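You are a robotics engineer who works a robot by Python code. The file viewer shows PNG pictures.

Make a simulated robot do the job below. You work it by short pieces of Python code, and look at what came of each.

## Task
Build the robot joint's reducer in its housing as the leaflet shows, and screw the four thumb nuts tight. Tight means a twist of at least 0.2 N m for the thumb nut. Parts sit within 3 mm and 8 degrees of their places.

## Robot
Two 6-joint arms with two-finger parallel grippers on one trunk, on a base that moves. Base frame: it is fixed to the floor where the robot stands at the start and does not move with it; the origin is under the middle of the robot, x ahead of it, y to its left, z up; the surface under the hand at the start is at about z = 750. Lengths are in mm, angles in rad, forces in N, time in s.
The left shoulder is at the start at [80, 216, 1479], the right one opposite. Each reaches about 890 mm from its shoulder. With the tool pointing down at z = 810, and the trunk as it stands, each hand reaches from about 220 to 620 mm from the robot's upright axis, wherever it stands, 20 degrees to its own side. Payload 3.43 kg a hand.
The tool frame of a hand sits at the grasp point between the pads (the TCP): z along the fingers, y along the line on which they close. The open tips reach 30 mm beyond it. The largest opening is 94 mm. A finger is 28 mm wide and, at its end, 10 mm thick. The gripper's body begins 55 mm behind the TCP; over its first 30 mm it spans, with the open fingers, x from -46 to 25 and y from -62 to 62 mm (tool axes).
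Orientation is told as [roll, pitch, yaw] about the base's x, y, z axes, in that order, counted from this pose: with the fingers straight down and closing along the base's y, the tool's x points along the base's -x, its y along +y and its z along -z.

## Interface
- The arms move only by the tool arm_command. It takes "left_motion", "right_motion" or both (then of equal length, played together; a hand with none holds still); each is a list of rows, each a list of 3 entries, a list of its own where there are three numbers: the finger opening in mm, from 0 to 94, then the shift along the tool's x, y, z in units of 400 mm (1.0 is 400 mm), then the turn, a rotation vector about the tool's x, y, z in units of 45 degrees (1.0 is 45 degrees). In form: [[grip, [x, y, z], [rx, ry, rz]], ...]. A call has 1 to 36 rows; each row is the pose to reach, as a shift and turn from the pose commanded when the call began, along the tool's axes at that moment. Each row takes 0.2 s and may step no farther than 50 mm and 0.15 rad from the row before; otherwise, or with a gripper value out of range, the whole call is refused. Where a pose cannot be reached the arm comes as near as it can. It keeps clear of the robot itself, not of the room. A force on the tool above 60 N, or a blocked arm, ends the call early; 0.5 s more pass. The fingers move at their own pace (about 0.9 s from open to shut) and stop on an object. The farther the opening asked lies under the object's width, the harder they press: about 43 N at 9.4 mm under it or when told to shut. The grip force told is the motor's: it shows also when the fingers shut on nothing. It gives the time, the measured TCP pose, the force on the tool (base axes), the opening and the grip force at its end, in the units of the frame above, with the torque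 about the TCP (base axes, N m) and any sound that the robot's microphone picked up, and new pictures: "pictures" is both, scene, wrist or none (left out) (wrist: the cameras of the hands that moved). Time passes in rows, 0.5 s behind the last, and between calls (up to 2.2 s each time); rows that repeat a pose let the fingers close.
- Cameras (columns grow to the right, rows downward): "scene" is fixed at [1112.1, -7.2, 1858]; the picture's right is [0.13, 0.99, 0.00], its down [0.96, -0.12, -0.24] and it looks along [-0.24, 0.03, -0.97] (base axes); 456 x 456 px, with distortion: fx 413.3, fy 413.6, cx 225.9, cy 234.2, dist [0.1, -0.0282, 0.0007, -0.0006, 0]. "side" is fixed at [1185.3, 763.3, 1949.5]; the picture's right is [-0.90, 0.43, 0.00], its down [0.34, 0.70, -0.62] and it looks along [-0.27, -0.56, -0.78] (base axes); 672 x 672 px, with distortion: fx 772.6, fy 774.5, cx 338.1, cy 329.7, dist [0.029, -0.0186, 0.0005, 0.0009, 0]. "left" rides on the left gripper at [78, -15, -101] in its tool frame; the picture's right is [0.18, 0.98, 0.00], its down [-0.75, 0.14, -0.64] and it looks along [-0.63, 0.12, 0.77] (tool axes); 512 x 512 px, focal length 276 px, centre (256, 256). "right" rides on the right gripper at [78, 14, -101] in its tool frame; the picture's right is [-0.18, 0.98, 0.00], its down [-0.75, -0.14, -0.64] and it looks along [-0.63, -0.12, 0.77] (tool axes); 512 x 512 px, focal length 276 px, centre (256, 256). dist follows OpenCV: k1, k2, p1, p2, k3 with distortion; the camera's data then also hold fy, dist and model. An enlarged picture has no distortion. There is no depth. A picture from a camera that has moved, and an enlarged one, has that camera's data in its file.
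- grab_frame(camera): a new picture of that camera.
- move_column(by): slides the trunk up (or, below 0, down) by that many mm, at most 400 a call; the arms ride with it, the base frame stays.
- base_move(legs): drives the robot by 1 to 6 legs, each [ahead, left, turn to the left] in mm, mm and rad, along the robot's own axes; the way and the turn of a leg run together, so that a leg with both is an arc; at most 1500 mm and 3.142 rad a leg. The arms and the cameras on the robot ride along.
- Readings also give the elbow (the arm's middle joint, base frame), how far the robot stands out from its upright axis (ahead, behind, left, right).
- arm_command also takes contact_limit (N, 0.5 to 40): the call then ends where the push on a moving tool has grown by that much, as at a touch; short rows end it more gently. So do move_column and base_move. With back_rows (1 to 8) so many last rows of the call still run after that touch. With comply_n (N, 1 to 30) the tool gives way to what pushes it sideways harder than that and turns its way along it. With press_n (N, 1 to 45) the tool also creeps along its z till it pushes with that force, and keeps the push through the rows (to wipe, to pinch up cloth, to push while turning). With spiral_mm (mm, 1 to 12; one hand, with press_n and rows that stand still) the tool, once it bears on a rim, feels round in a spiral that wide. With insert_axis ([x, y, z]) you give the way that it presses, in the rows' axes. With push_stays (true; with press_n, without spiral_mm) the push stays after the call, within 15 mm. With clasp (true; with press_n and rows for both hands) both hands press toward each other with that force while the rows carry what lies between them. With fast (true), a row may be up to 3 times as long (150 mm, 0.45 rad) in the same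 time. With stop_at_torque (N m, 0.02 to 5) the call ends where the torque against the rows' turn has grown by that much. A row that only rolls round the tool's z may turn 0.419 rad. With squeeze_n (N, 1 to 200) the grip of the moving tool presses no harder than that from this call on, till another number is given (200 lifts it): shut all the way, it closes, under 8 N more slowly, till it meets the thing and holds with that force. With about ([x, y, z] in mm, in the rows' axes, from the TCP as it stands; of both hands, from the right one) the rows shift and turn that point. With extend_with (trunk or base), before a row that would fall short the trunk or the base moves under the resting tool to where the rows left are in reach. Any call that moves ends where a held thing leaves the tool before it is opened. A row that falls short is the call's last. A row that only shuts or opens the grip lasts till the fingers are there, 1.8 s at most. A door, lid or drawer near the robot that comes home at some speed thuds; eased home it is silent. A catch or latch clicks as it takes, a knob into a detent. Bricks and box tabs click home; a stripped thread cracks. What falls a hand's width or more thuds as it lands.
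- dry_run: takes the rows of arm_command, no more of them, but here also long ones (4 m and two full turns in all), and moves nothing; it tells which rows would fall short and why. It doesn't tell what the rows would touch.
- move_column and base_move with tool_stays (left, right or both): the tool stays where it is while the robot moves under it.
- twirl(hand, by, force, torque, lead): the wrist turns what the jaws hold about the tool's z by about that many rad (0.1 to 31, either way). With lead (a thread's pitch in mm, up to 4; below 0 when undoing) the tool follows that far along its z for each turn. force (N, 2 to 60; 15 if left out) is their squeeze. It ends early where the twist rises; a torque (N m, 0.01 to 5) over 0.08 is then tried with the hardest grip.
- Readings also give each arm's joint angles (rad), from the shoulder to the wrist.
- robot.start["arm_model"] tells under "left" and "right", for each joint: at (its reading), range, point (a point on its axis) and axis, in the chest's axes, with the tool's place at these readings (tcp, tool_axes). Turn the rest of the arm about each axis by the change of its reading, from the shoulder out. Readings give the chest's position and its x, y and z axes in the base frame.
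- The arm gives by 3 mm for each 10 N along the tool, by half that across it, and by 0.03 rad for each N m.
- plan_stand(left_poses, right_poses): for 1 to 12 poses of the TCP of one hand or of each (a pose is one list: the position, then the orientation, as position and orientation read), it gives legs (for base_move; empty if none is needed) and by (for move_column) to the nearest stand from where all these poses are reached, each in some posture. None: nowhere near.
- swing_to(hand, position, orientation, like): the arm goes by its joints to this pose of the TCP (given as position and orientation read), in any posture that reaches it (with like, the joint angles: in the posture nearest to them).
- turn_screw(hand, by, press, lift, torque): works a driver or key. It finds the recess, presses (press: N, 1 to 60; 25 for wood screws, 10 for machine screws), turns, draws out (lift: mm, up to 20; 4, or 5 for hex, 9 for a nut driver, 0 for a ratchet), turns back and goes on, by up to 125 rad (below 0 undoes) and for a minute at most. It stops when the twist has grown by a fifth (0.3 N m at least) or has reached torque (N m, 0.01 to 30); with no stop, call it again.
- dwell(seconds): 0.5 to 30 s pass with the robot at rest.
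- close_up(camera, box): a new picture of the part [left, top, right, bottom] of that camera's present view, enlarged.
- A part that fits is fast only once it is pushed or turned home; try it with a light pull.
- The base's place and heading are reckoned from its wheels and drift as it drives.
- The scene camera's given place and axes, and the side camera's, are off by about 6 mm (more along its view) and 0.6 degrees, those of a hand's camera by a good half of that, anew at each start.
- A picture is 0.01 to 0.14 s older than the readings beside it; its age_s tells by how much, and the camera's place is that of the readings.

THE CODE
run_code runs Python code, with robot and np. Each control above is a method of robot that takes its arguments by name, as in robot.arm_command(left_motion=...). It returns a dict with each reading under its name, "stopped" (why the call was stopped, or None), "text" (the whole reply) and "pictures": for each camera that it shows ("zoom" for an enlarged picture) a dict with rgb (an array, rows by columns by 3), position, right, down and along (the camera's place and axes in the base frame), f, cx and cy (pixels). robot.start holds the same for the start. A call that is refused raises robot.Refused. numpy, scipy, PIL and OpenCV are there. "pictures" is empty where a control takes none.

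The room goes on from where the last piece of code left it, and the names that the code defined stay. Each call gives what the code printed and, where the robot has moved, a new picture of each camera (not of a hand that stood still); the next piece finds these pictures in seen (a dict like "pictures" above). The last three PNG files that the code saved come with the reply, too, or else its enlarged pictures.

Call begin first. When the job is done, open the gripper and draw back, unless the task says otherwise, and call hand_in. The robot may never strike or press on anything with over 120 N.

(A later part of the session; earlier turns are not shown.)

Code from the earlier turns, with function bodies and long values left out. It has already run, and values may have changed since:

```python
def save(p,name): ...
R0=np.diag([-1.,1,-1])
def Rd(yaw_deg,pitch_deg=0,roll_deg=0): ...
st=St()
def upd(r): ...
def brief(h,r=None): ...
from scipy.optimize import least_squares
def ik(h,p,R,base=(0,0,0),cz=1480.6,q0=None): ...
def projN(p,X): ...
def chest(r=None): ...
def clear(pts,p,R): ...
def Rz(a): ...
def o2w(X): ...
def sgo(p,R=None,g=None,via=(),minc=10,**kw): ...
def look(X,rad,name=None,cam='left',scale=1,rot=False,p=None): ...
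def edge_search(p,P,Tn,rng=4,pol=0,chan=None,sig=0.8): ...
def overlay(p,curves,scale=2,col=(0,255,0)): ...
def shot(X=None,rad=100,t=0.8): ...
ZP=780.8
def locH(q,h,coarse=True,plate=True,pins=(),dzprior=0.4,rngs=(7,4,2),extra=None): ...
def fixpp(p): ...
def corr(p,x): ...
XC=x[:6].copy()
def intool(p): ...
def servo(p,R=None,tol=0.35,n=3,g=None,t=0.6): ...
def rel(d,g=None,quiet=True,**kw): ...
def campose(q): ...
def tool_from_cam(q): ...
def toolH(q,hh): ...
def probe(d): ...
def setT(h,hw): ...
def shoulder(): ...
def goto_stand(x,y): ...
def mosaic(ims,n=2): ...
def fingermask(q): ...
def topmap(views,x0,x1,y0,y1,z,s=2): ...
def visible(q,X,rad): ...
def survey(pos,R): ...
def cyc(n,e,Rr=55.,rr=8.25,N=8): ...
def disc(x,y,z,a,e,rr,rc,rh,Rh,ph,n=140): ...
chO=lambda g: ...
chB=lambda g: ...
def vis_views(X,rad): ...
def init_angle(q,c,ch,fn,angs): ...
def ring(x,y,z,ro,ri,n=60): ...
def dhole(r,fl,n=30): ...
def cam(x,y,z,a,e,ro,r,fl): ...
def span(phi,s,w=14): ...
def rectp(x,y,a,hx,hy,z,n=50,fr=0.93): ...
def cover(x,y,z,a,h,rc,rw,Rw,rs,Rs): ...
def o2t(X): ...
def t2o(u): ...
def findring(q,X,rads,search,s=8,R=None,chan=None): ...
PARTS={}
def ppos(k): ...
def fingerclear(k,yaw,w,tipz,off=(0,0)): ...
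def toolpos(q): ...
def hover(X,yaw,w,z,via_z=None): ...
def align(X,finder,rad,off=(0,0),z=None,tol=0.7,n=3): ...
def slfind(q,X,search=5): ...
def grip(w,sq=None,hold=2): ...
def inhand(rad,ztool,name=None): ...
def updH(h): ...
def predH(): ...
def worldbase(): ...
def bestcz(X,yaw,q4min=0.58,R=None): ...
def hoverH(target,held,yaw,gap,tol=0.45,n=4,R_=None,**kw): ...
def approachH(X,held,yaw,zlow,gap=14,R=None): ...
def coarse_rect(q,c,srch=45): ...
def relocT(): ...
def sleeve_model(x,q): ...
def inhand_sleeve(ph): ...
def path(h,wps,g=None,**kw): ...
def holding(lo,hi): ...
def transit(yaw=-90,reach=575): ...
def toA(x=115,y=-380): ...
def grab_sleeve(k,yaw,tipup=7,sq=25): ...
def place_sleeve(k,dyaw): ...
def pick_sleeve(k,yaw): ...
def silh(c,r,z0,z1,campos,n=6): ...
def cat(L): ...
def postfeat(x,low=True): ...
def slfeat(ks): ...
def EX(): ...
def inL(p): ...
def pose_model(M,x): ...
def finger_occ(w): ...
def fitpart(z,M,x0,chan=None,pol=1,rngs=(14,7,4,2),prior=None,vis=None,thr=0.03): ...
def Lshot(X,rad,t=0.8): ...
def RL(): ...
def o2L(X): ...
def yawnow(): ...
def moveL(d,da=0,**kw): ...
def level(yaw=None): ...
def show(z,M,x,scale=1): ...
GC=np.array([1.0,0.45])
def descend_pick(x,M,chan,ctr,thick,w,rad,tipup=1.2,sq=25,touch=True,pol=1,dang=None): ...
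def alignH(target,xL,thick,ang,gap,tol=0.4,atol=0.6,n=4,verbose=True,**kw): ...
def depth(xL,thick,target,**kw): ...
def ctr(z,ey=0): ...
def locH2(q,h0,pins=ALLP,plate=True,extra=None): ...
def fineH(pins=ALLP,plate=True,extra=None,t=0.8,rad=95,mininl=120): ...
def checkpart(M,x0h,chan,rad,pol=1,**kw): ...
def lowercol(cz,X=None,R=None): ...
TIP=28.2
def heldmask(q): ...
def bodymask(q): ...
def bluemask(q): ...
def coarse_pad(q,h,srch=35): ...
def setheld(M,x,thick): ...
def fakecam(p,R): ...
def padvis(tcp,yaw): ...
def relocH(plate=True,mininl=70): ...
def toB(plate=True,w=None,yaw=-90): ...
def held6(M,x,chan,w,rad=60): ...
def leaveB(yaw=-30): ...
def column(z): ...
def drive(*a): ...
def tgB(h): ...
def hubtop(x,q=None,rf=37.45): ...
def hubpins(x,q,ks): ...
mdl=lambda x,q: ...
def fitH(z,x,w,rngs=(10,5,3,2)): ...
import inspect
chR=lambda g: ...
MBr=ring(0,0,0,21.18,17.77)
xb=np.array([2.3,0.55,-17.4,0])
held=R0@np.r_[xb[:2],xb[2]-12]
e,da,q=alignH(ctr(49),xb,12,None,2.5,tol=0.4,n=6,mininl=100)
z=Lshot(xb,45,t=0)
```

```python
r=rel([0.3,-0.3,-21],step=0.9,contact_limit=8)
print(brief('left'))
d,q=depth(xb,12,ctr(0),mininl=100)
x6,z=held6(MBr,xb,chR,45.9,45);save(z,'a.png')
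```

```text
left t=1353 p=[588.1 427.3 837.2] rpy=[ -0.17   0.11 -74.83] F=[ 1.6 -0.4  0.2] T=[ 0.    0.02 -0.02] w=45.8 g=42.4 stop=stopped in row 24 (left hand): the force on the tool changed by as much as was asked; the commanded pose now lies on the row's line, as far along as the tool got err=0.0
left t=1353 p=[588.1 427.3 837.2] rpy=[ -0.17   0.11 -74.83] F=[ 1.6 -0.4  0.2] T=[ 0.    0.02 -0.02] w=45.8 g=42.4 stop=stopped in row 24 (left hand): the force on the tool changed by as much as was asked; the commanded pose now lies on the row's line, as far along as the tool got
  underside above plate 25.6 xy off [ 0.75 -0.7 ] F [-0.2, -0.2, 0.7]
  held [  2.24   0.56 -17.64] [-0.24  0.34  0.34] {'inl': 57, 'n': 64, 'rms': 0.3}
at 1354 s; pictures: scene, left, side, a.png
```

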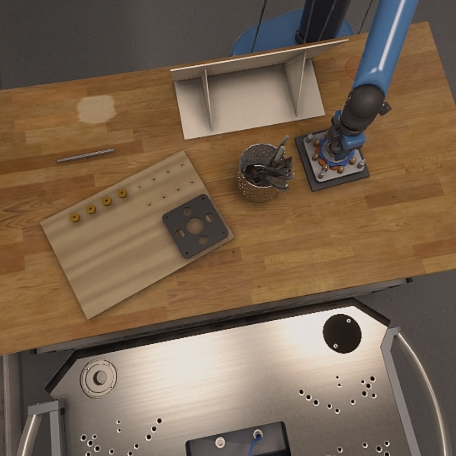

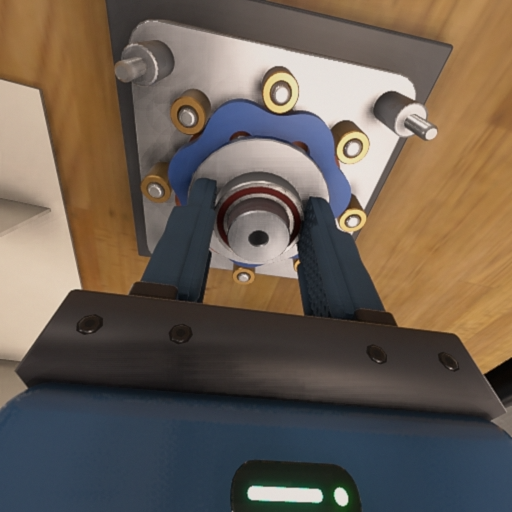

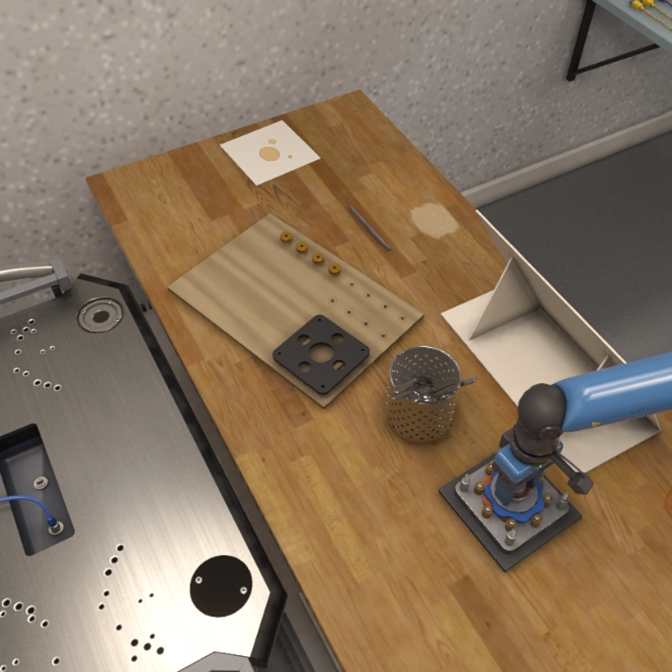

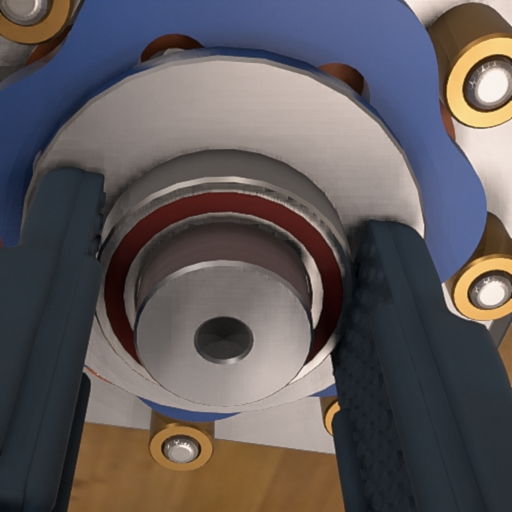

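```python
r=rel([-0.3,0.3,-3],step=0.6,contact_limit=14,hold=2);print(brief('left'))
d,q=depth(xb,12,ctr(0),mininl=100)
rel([0,0,2],hold=1)
grip(60,hold=5);st.heldP=None
rel([0,0,40],step=5,hold=1)
grip(75,hold=3)
q,h,tt,R=fineH(mininl=100)
z=corr(look((h[0],h[1],ZP+37),45),XC)
c0=np.r_[h[0],h[1],ZP+h[3]+37,0]
def visb(P):
    # not hidden by the boss
    cp=z['position'];t=(ZP+h[3]+49.5-P[:,2])/(cp[2]-P[:,2]);X=P+(cp-P)*t[:,None];return np.hypot(X[:,0]-h[0],X[:,1]-h[1])>16
x,inf=fitpart(z,MBr,c0,chR,1,rngs=(6,4,2),vis=visb);print(x[:2]-h[:2],x[2]-ZP-h[3],inf)
x6,inf=fitpart(z,MBr,np.r_[x,0,0],chR,1,rngs=(4,2,2),vis=visb,prior=[20,20,5,.3,.2,.2]);print(x6[:2]-h[:2],x6[2]-ZP-h[3],np.degrees(x6[4:]),inf)
save(show(z,MBr,x6,2),'a.png')
```

```text
left t=1356 p=[587.3 427.3 836.9] rpy=[ -0.17   0.11 -74.83] F=[-2.  -0.6 10.2] T=[-0.01  0.07  0.03] w=45.8 g=41.7 stop=None
  underside above plate 25.6 xy off [ 0.38 -0.03] F [-1.5, -3.2, 9.8]
[0.32 0.  ] 37.20136819753239 {'inl': 58, 'n': 61, 'rms': 0.24}
[0.29 0.05] 37.27224350162456 [0.32 0.15] {'inl': 60, 'n': 62, 'rms': 0.25}
at 1364 s; pictures: scene, left, side, a.png
```

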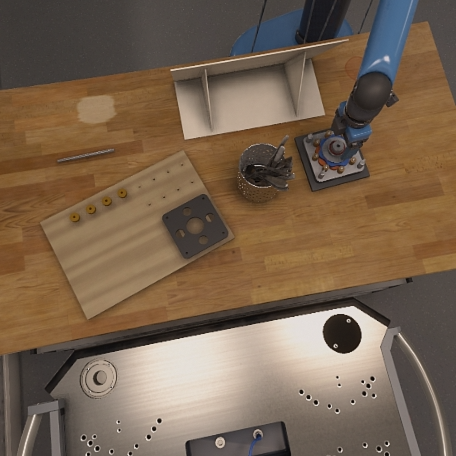

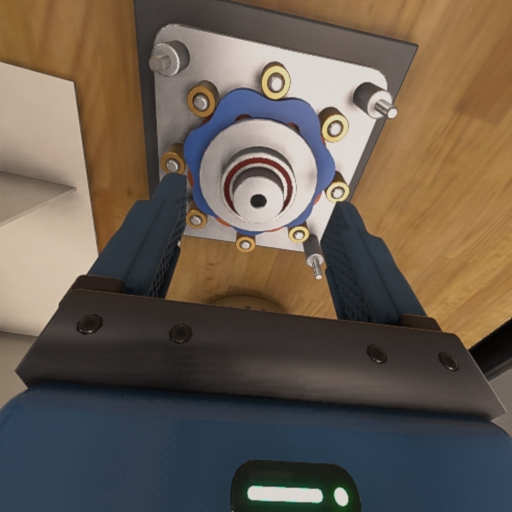

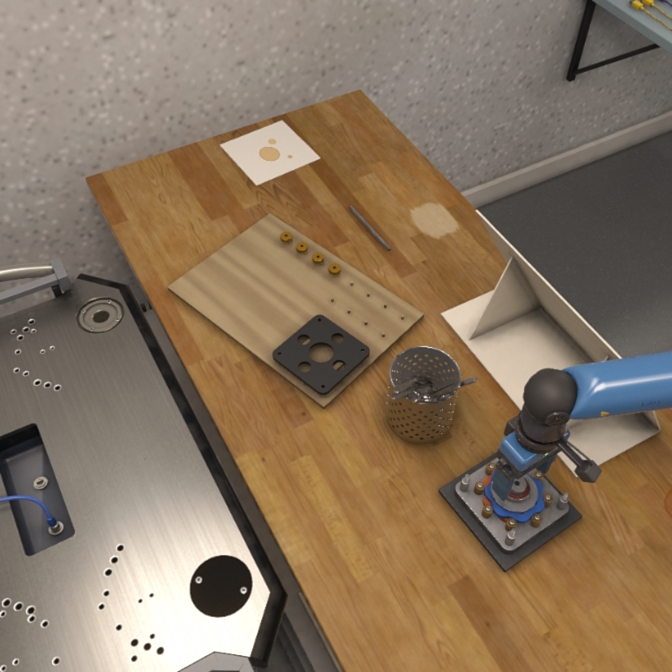

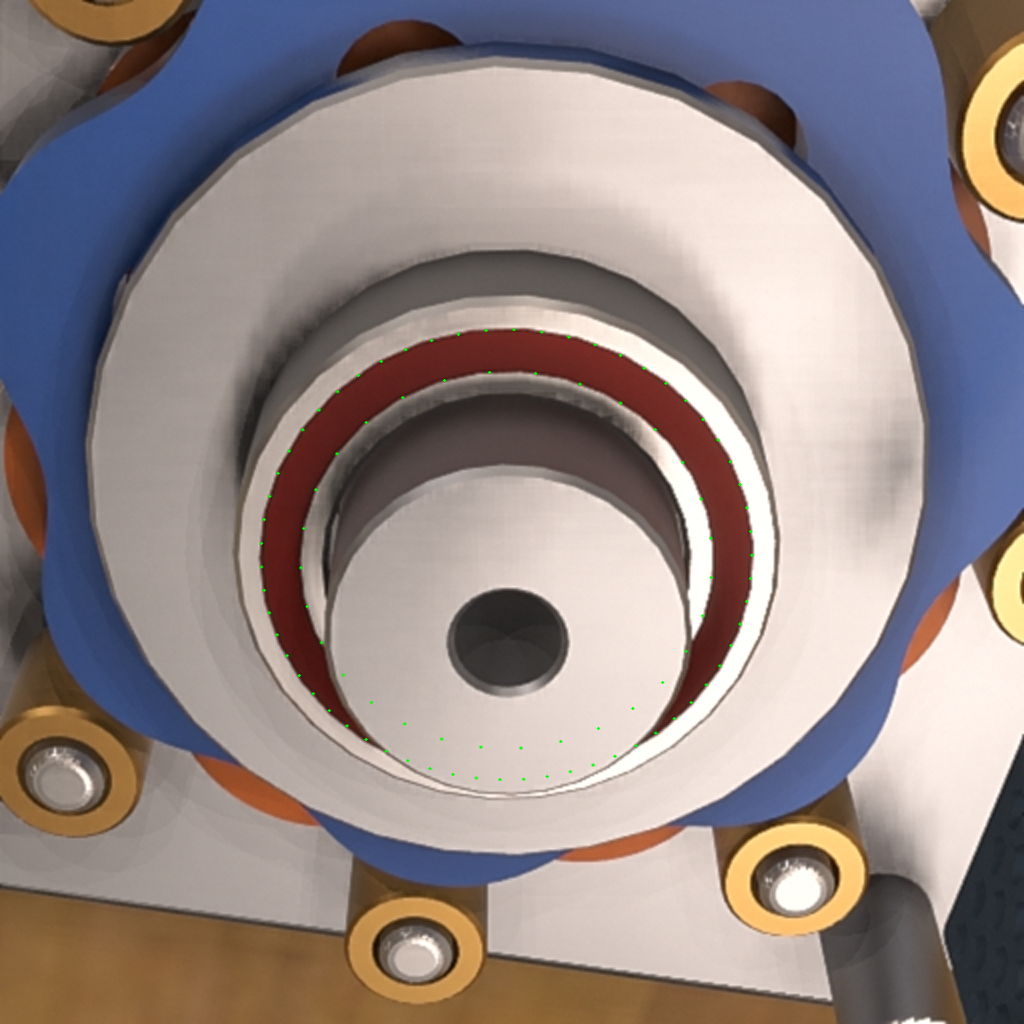

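```python
leaveB(-30)
q=toA(125,-350)
Xc=ppos('cov');print(Xc,o2w(Xc));ta=np.degrees(st.TR[2])
for k in (0,-1,-2):
    yaw=ta+90*k;tcp=Xc+Rz(np.radians(yaw))@[0,45,0];tcp[2]=800
    try:
        cz=bestcz(tcp,yaw);c,C=chest();b=(c[0],c[1],np.arctan2(C[1,0],C[0,0]))
        qq,e_,pts=ik('left',tcp,Rd(yaw),b,cz,st.r['left_joint angles']);print(round(yaw),o2w(tcp),cz,np.round(qq,2),clear(o2w(pts),o2w(tcp),Rz(-st.T[2])@Rd(yaw)))
    except Exception as ex: print(yaw,ex)
print([ (j['range']) for j in robot.start['arm_model']['left']['joints']] if 'joints' in robot.start['arm_model']['left'] else robot.start['arm_model']['left'])
```

```text
base [ 149.9 -331.4] -37.59 None t 1376.7
tray (array([805.18, -96.24,   0.53]), 69, 83, 0.10771353655097683) moved [ 2.3 15.6]
world base [ 127.94 -346.56  -45.35]
[796.43  61.16 780.5 ] [821.6  -44.86 780.5 ]
30 [804.38  -3.28 800.  ] 1417 [ 1.28  0.63  0.    0.59 -0.   -1.23 -0.09] (array([104,  91, 100,  52,  18,  94,  34, 133]), 336)
-60 [863.17 -27.64 800.  ] 1353 [ 1.19  0.74  0.    0.61 -0.   -1.35 -1.58] (array([ 96, 105, 136, 106, 105,  47, 157, 127]), 300)
-149.7341746283784 no trunk height
{'at': [-0.0747, 0.61209, 0.0, 1.18927, 0.0, -1.80135, 0.0754], 'range': [[-1.8675, 1.8675], [-1.15192, 2.16421], [0.0, 0.0], [0.03491, 2.56563], [-2.86234, 2.86234], [-2.00713, 2.00713], [-3.00197, 3.00197]], 'point': [[79.6, 215.6, 102.1], [79.6, 215.6, 0.2], [141.9, 211.0, -88.7], [317.6, 197.8, -275.1], [424.7, 189.8, -287.8], [634.3, 174.1, -238.4], [634.3, 174.1, -308.4]], 'axis': [[-0.0003, 0.0, 1.0], [-0.0747, -0.9972, 0.0], [0.0, 0.0, 0.0], [-0.0747, -0.9972, 0.0], [-0.9707, 0.0727, -0.2288], [-0.0747, -0.9972, 0.0], [-0.0004, 0.0, 1.0]], 'slides': [False, False, False, False, False, False, False], 'tcp': [634.4, 174.1, -443.4], 'tool_axes':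 [[-1.0, -0.0006, -0.0004], [-0.0006, 1.0, 0.0], [0.0004, 0.0, -1.0]]}
at 1377 s; pictures: scene, right, left, side
```

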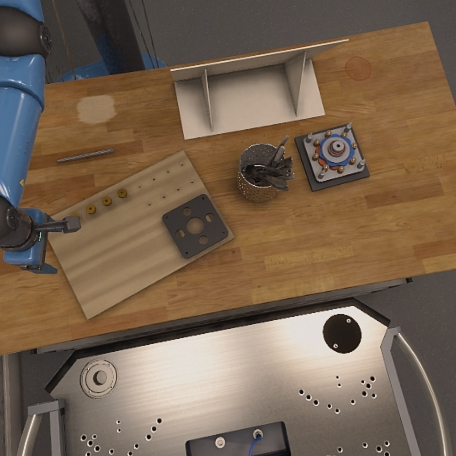

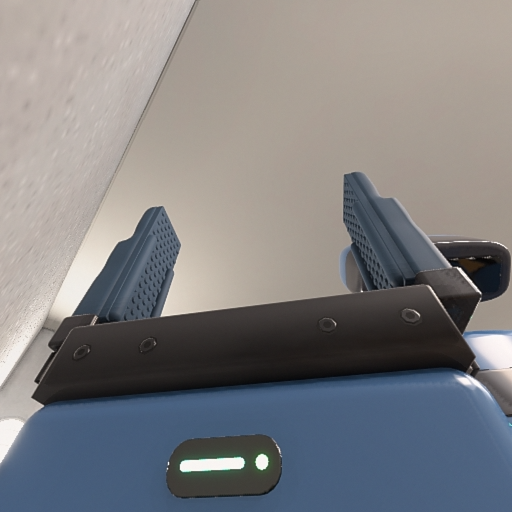

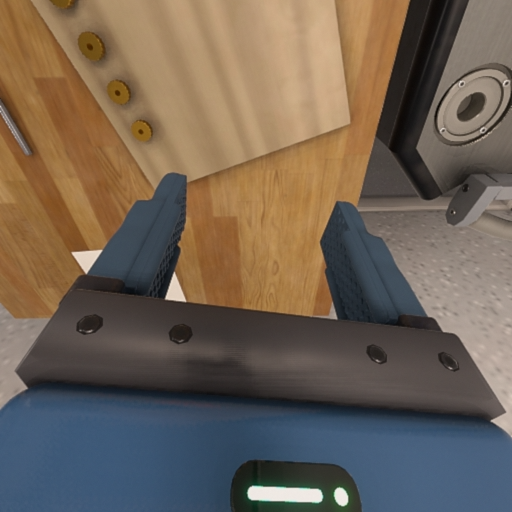

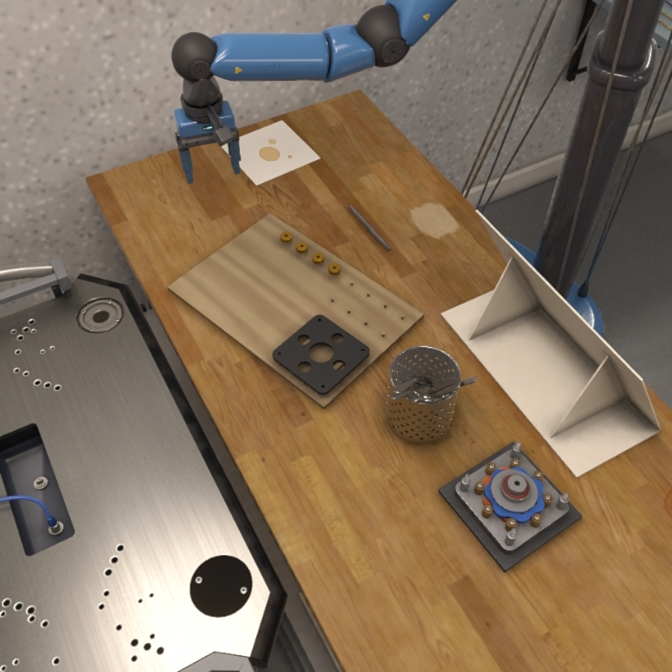

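```python
yawC=ta-90;tcpC=Xc+Rz(np.radians(yawC))@[0,45,0]
column(1353)
print(st.cmd['left'][0])
views=[]
sgo((tcpC[0]-10,tcpC[1]-60,880),Rd(yawC),g=62,quiet=True,astep=0.14,step=30,hold=1)
q=shot(Xc,100);views.append(q);save(q,'a.png')
sgo((tcpC[0],tcpC[1],838),Rd(yawC),quiet=True,hold=1)
q=shot(None);views.append(q)
xl=o2L(Xc);print(xl,brief('left'))
```

```text
[ 917.2 -207.3  908. ]
[ -1.74 -44.57 -58.82] left t=1385 p=[835.6  82.  839.5] rpy=[  0.23  -0.06 -59.82] F=[0.5 0.3 0.2] T=[ 0.   -0.01 -0.01] w=61.7 g=0.1 stop=None
at 1385 s; pictures: scene, right, left, side, a.png
```

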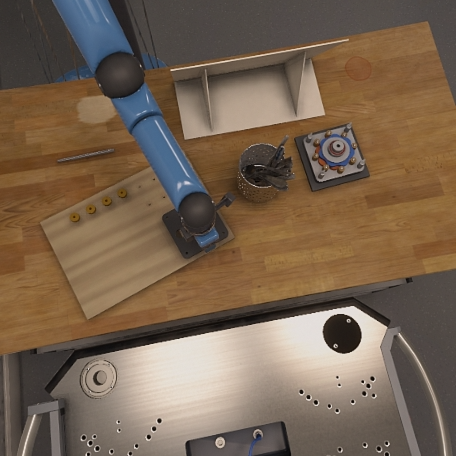

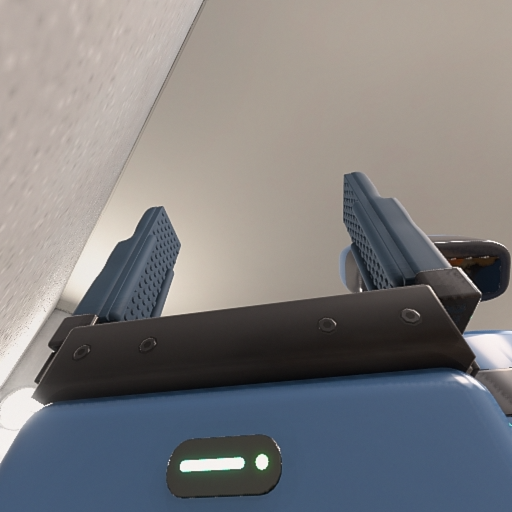

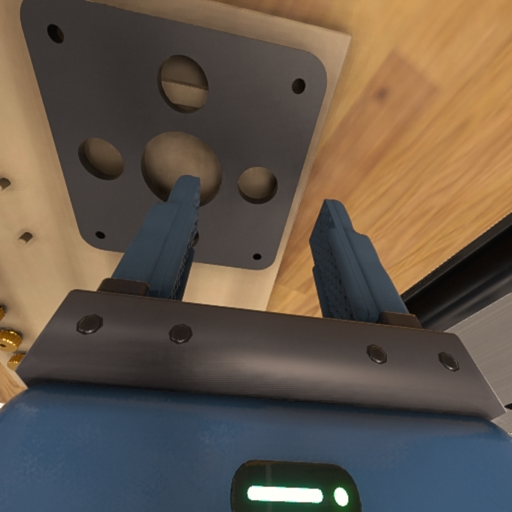

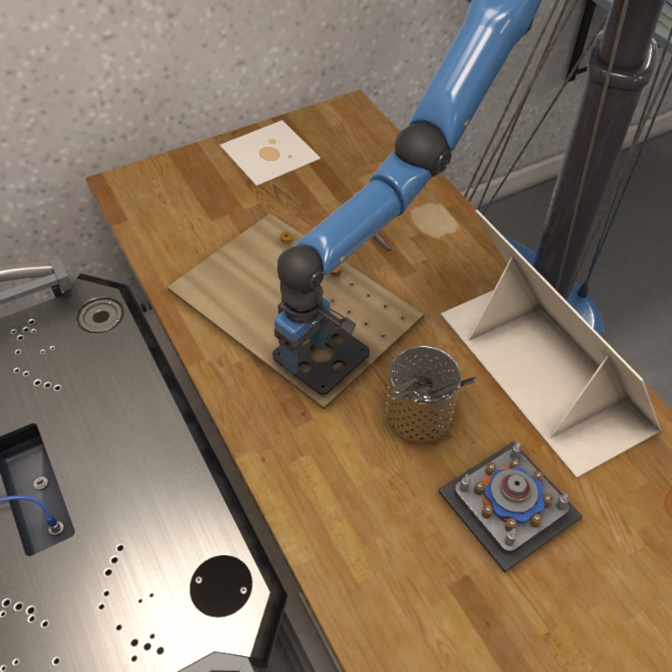

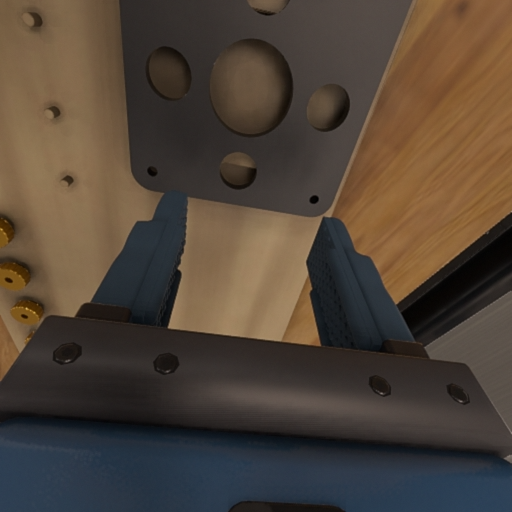

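```python
z=Lshot(xl,95,t=0)
chC=lambda g:(g[...,2]-g[...,0])/(g[...,2]+g[...,0]+20)*4
def fitfn(z,fn,x0,chan,pol,rngs,vis,prior):
    x0=np.array(x0,float);xi=x0.copy()
    for rng in rngs:
        P,T=fn(x0);e_,n,w=edge_search(z,P,T,rng,pol,chan);k=(w>0.03)&vis(P)
        f=lambda x:np.r_[((projN(z,fn(x)[0])-e_)*n).sum(1)[k],(x-xi)/np.array(prior)*0.3]
        s_=least_squares(f,x0,loss='cauchy',f_scale=max(0.5,rng/6),x_scale=np.array(prior,float));x0=s_.x
    r_=s_.fun[:k.sum()];inl=np.abs(r_)<0.7
    return x0,dict(inl=int(inl.sum()),n=int(k.sum()),rms=round(float(np.sqrt(np.mean(r_[inl]**2))),2))
fn=lambda x:cover(*x)
xc,inf=fitfn(z,fn,[xl[0],xl[1],xl[2],0,70,24,12.45,46.4,3.2,56.2],chC,1,(10,6,3,2),finger_occ(62),[10,10,5,.1,2,2,2,2,1,0.01])
print(xc,inf)
save(overlay(z,[fn(xc)[0]],2),'a.png')
z2=Lshot([xc[0]-20,xc[1]+10,xc[2]],48,t=0)
im=z2.copy();im['rgb']=np.clip(z2['rgb'].astype(float)*1.8,0,255).astype(np.uint8)
save(overlay(im,[fn(xc)[0],fn(xc)[0]-[0,0,8]],2),'b.png')
```

```text
[  0.97 -46.17 -58.74   0.    69.89  23.91  12.38  46.03   3.2   56.2 ] {'inl': 225, 'n': 255, 'rms': 0.3}
at 1385 s; pictures: a.png, b.png
```

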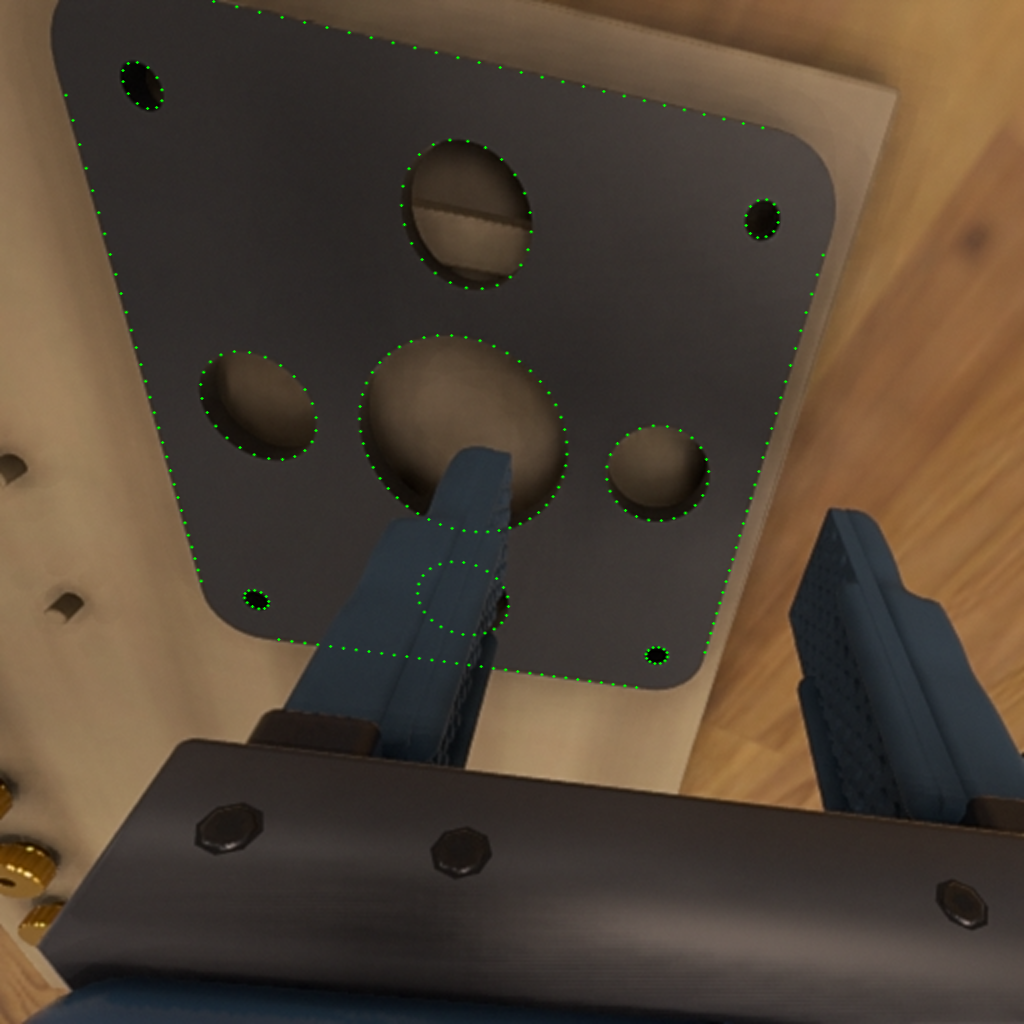

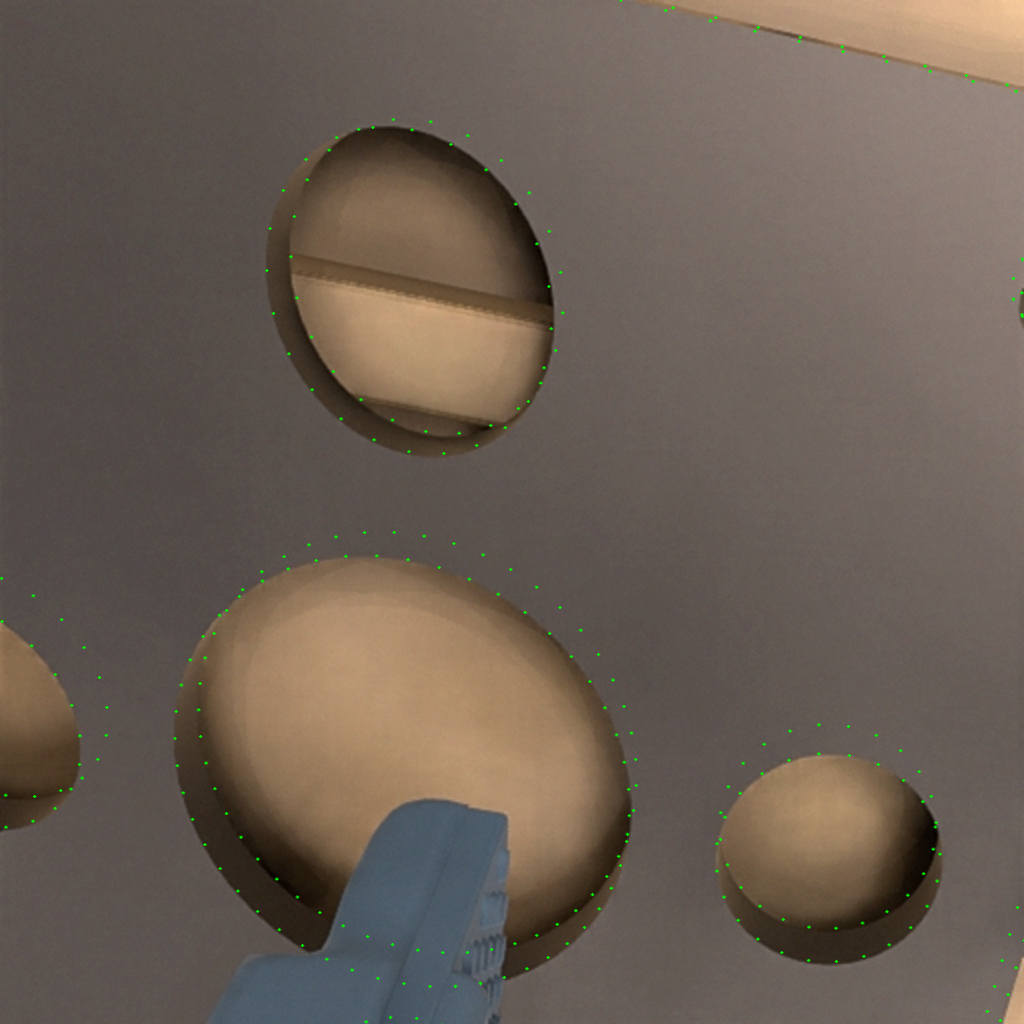

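```python
MC=cover(0,0,0,0,69.9,23.95,12.4,46.05,3.2,56.2)
print(np.degrees(xc[3]))
grip(59,hold=2)
x=np.array(xc[:4])
if abs(np.degrees(x[3]))>0.5:
    moveL([0,0,0],x[3],hold=1); x=np.r_[Rz(-x[3])@x[:3],0]
z=Lshot(x,95);x,inf=fitpart(z,MC,x,chC,1,rngs=(8,4,2),vis=finger_occ(59));print(x,np.degrees(x[3]),inf)
def gp(x): return x[:3]+Rz(x[3])@[0,44.75,0]
d=gp(x)-np.r_[GC,-TIP-3]
r=moveL(d,step=4,contact_limit=5,hold=1);x=np.r_[x[:3]-d,x[3]]
z=Lshot(x,95);x,inf=fitpart(z,MC,x,chC,1,rngs=(8,4,2),vis=finger_occ(59));print(x,np.degrees(x[3]),inf,gp(x))
d=gp(x)-np.r_[GC,-TIP+7.8]
r=moveL(d,step=1.5,contact_limit=5,hold=1);x=np.r_[x[:3]-d,x[3]];print(brief('left'))
z=Lshot(x,95);x,inf=fitpart(z,MC,x,chC,1,rngs=(8,4,2),vis=finger_occ(59));print(x,np.degrees(x[3]),inf,gp(x))
save(show(z,MC,x,2),'a.png')
```

```text
0.12831327809498957
[  0.78 -46.83 -58.71   0.  ] 0.13360331620311378 {'inl': 226, 'n': 255, 'rms': 0.31}
[  2.2  -44.17 -30.37   0.  ] 0.13508710428302048 {'inl': 189, 'n': 242, 'rms': 0.29} [  2.09   0.58 -30.37]
left t=1392 p=[833.4  81.3 800.9] rpy=[  0.23   0.11 -59.93] F=[-0.7  0.2 -0.5] T=[-0.01 -0.01 -0.03] w=59.0 g=0.0 stop=None
[  1.16 -44.33 -20.6    0.  ] 0.11773259459881072 {'inl': 181, 'n': 226, 'rms': 0.32} [  1.07   0.42 -20.6 ]
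at 1393 s; pictures: scene, left, side, a.png
```

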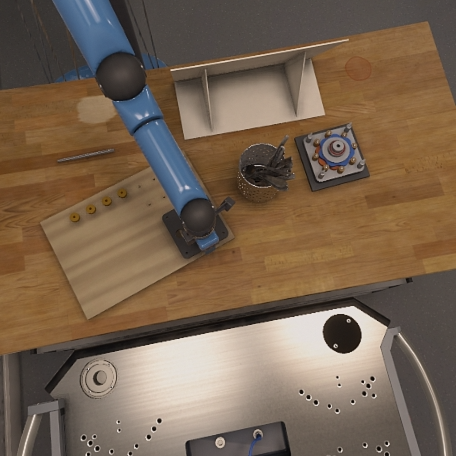

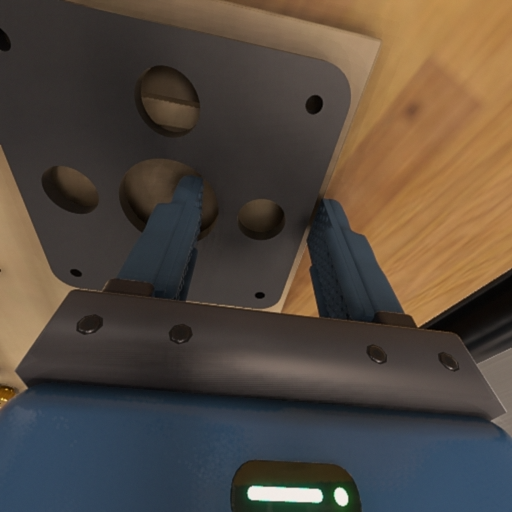

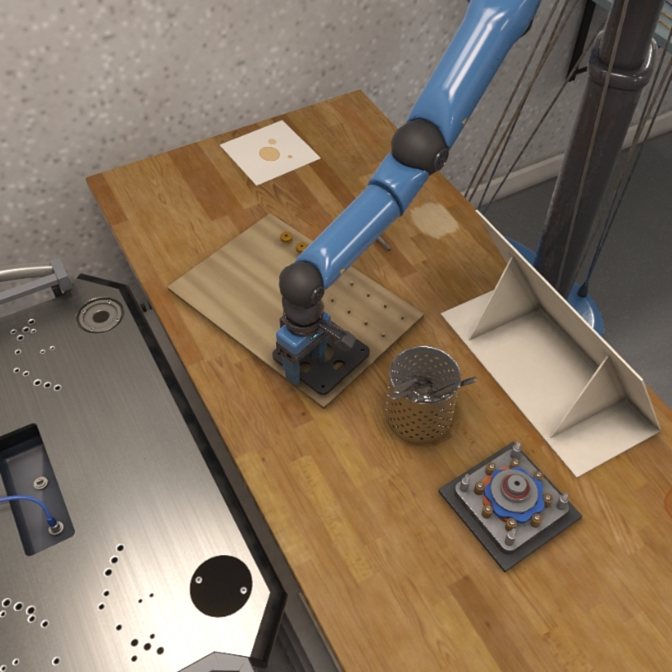

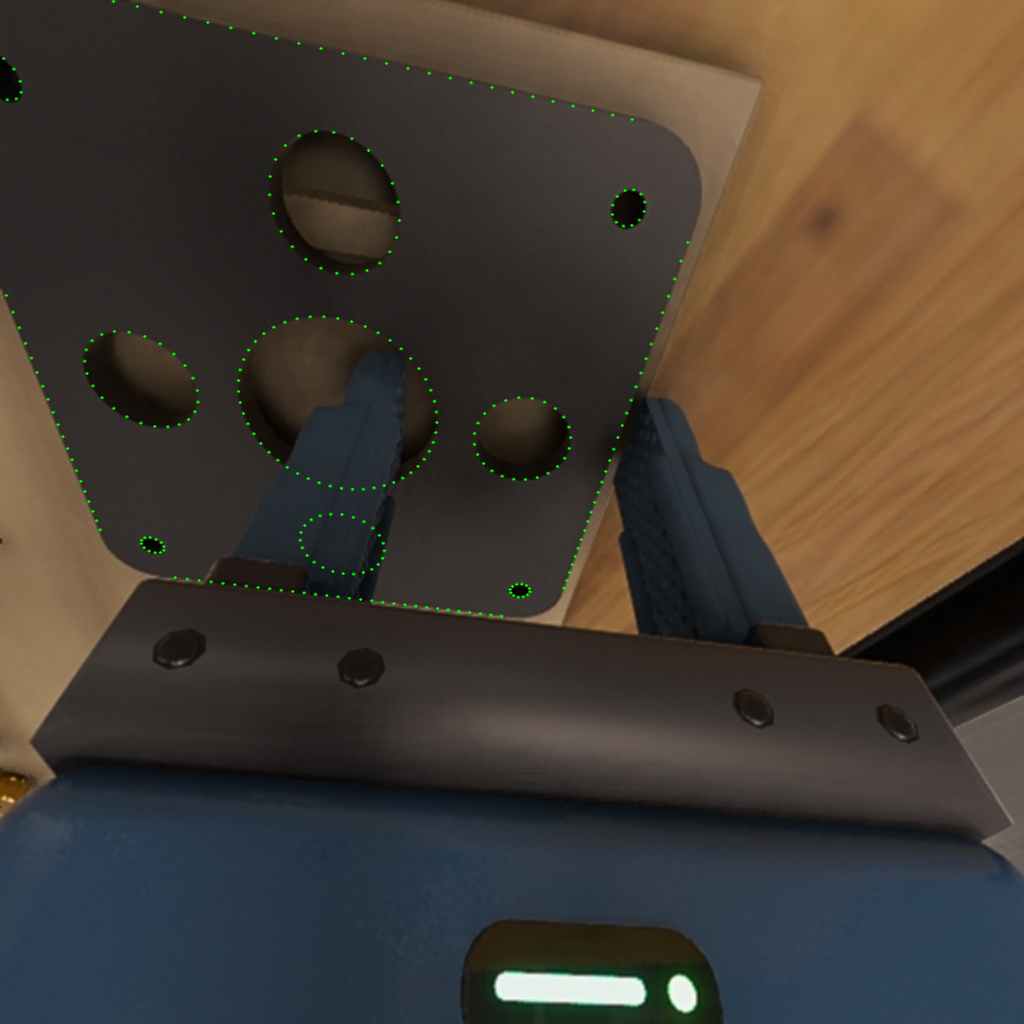

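```python
r0=robot.dwell(seconds=1.0);upd(r0);F0=np.array(r0['left_contact_force']);print(F0)
grip(0,45,hold=7);print(brief('left'))
r=moveL([0,0,8],step=2,contact_limit=15,hold=2)
r1=robot.dwell(seconds=1.5);upd(r1);print(brief('left'))
xcv=x.copy()
x6,z=held6(MC,xcv,chC,st.r['left_width'],95)
save(show(z,MC,x6,2),'a.png')
robot.dwell(seconds=10);x6,z=held6(MC,xcv,chC,st.r['left_width'],95)
```

```text
[0.1 0.1 0.5]
left t=1396 p=[833.9  81.3 800.6] rpy=[  0.17   0.   -59.82] F=[-0.4  0.5 -0.3] T=[ 0.05 -0.03  0.  ] w=49.3 g=42.9 stop=None
left t=1399 p=[833.4  80.9 806.6] rpy=[  0.29   0.11 -59.82] F=[ 0.5  0.1 -1.4] T=[ 0.06 -0.07  0.  ] w=49.3 g=42.4 stop=None
  held [  0.47 -44.66 -20.16] [-0.36  0.16  0.15] {'inl': 160, 'n': 201, 'rms': 0.3}
  held [  0.5  -44.71 -20.25] [-0.34  0.11  0.21] {'inl': 163, 'n': 204, 'rms': 0.32}
at 1409 s; pictures: scene, left, side, a.png
```

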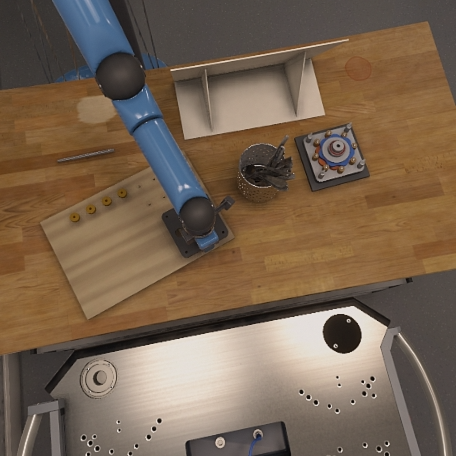

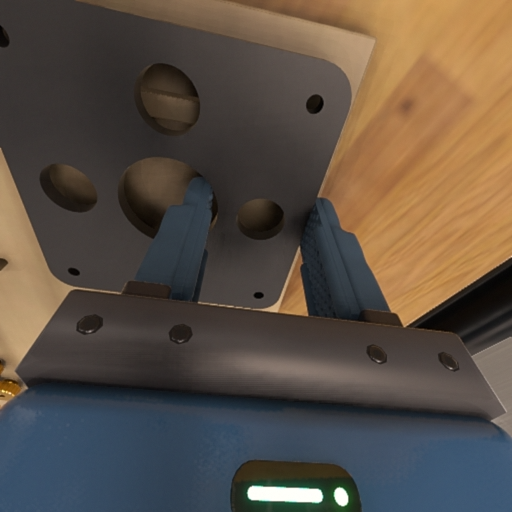

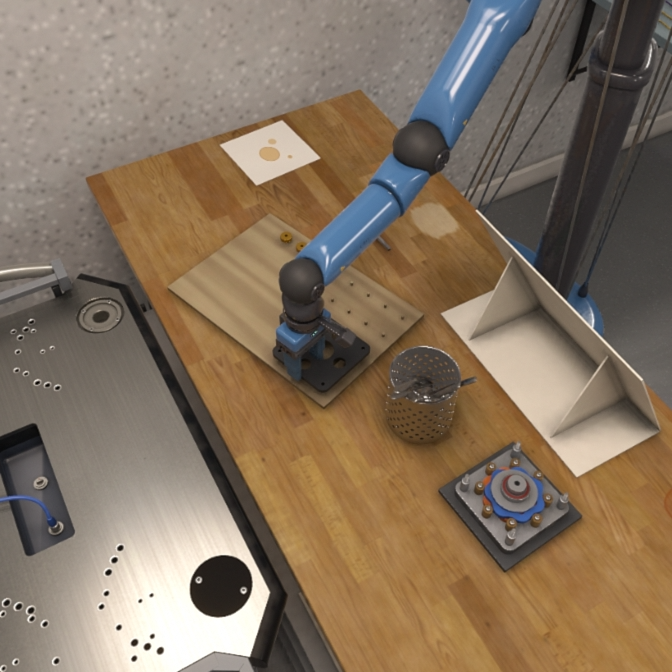

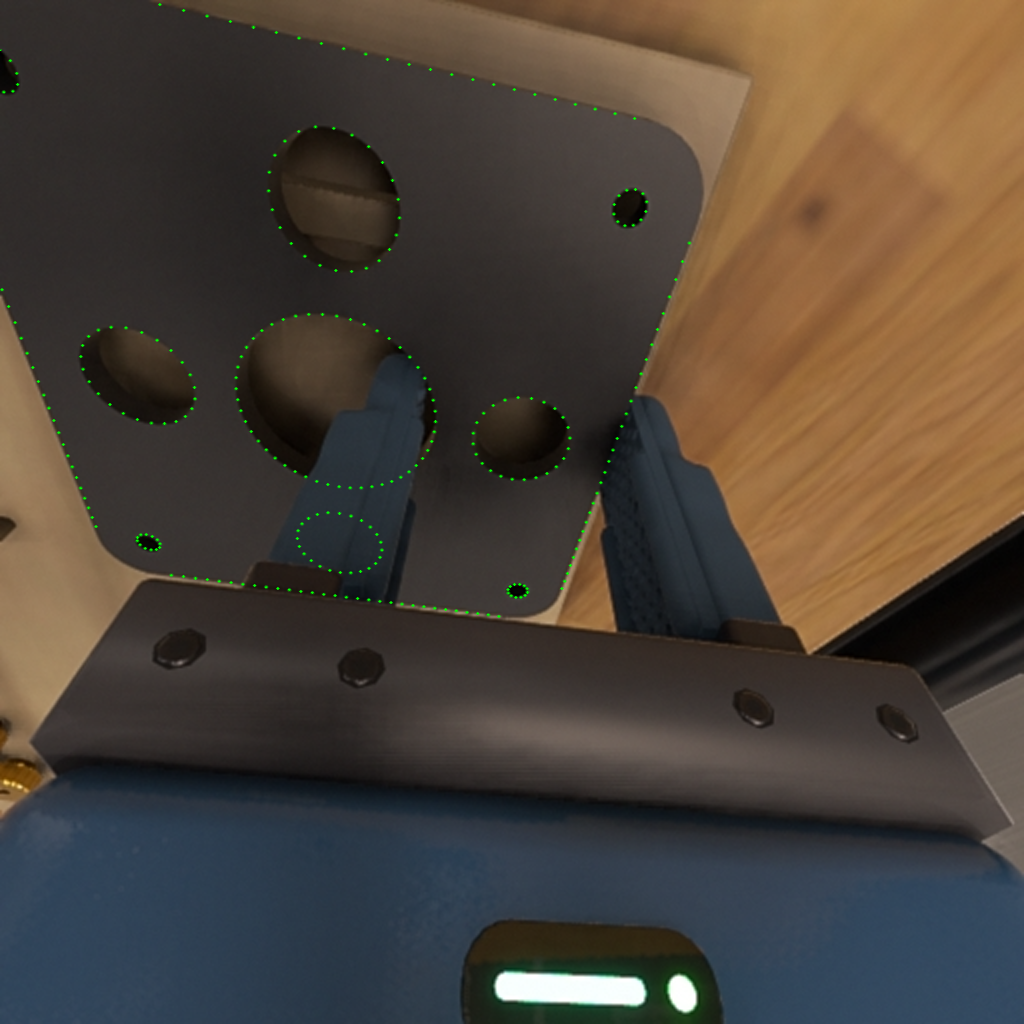

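```python
PARTS['cov']['gone']=True
xcv=x6[:4].copy();setheld(MC,xcv,8)
rel([0,0,40],step=8)
transit(-70)
holding(47,51)
x6,z=held6(MC,xcv,chC,49.3,95)
print(o2w(st.cmd['left'][0]))
```

```text
  held [  0.44 -44.47 -21.02] [-0.65 -1.06 -0.16] {'inl': 120, 'n': 200, 'rms': 0.39}
[ 905.97 -329.19 1062.  ]
at 1417 s; pictures: scene, right, left, side, 1814_zoom.png
```

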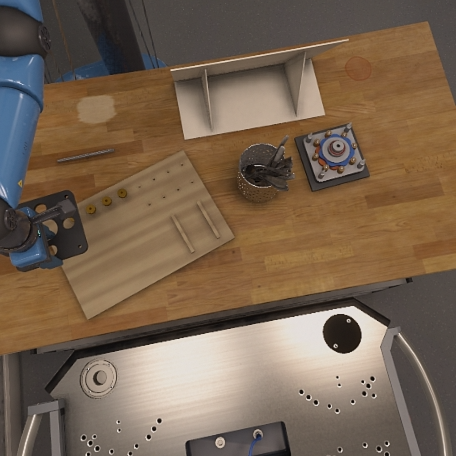

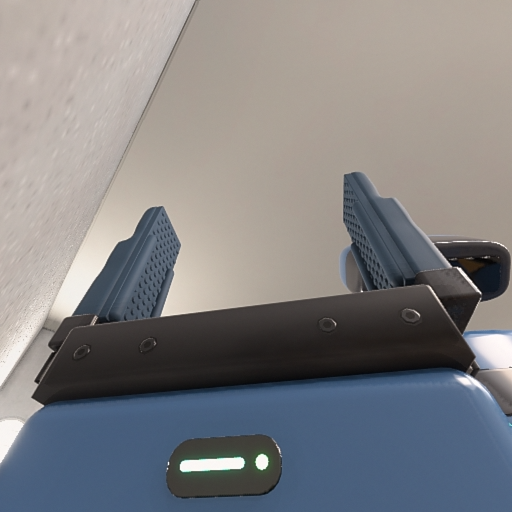

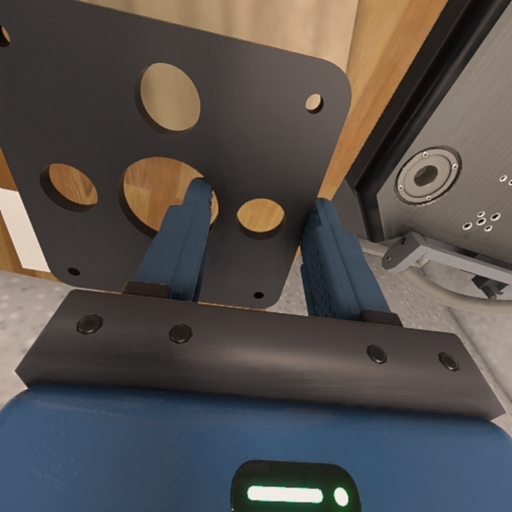

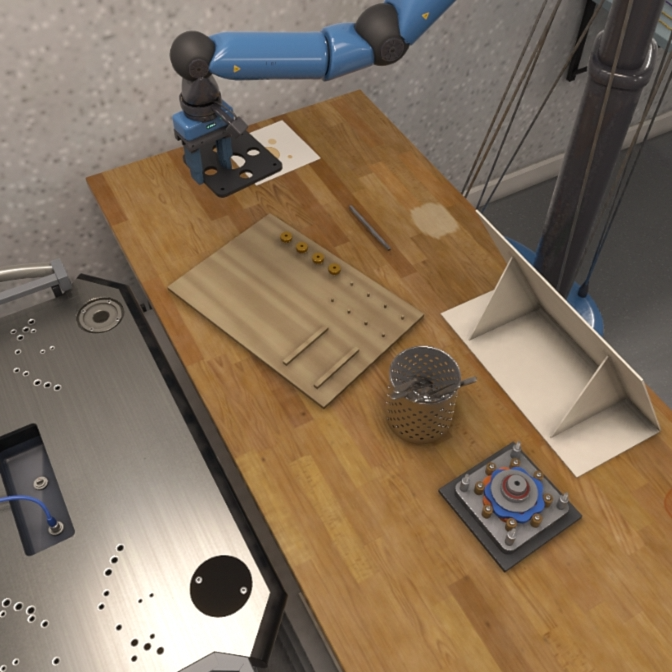

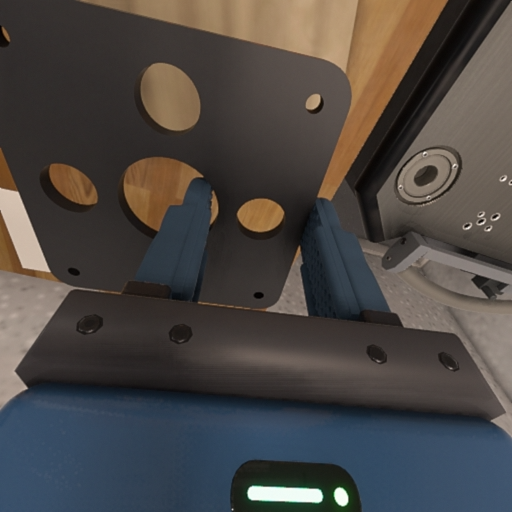

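```python
for y in (330,465):
    r=goto_stand(5,y)
    if r['stopped']: raise RuntimeError(r['stopped'])
    holding(47,51)
print(worldbase(),o2w(st.cmd['left'][0]),predH(),st.T)
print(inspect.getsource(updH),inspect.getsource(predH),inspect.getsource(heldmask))
```

```text
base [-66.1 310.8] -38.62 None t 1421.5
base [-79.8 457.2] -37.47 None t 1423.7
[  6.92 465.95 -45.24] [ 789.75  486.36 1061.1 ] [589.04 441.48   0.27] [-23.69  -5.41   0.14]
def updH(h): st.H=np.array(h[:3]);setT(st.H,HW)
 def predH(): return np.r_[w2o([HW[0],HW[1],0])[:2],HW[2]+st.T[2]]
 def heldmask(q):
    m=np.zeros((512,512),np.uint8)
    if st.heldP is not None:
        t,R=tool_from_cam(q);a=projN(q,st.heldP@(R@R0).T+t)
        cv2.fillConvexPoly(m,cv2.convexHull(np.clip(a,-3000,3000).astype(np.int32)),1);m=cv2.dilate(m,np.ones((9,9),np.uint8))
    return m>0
at 1424 s; pictures: scene, right, left, side
```

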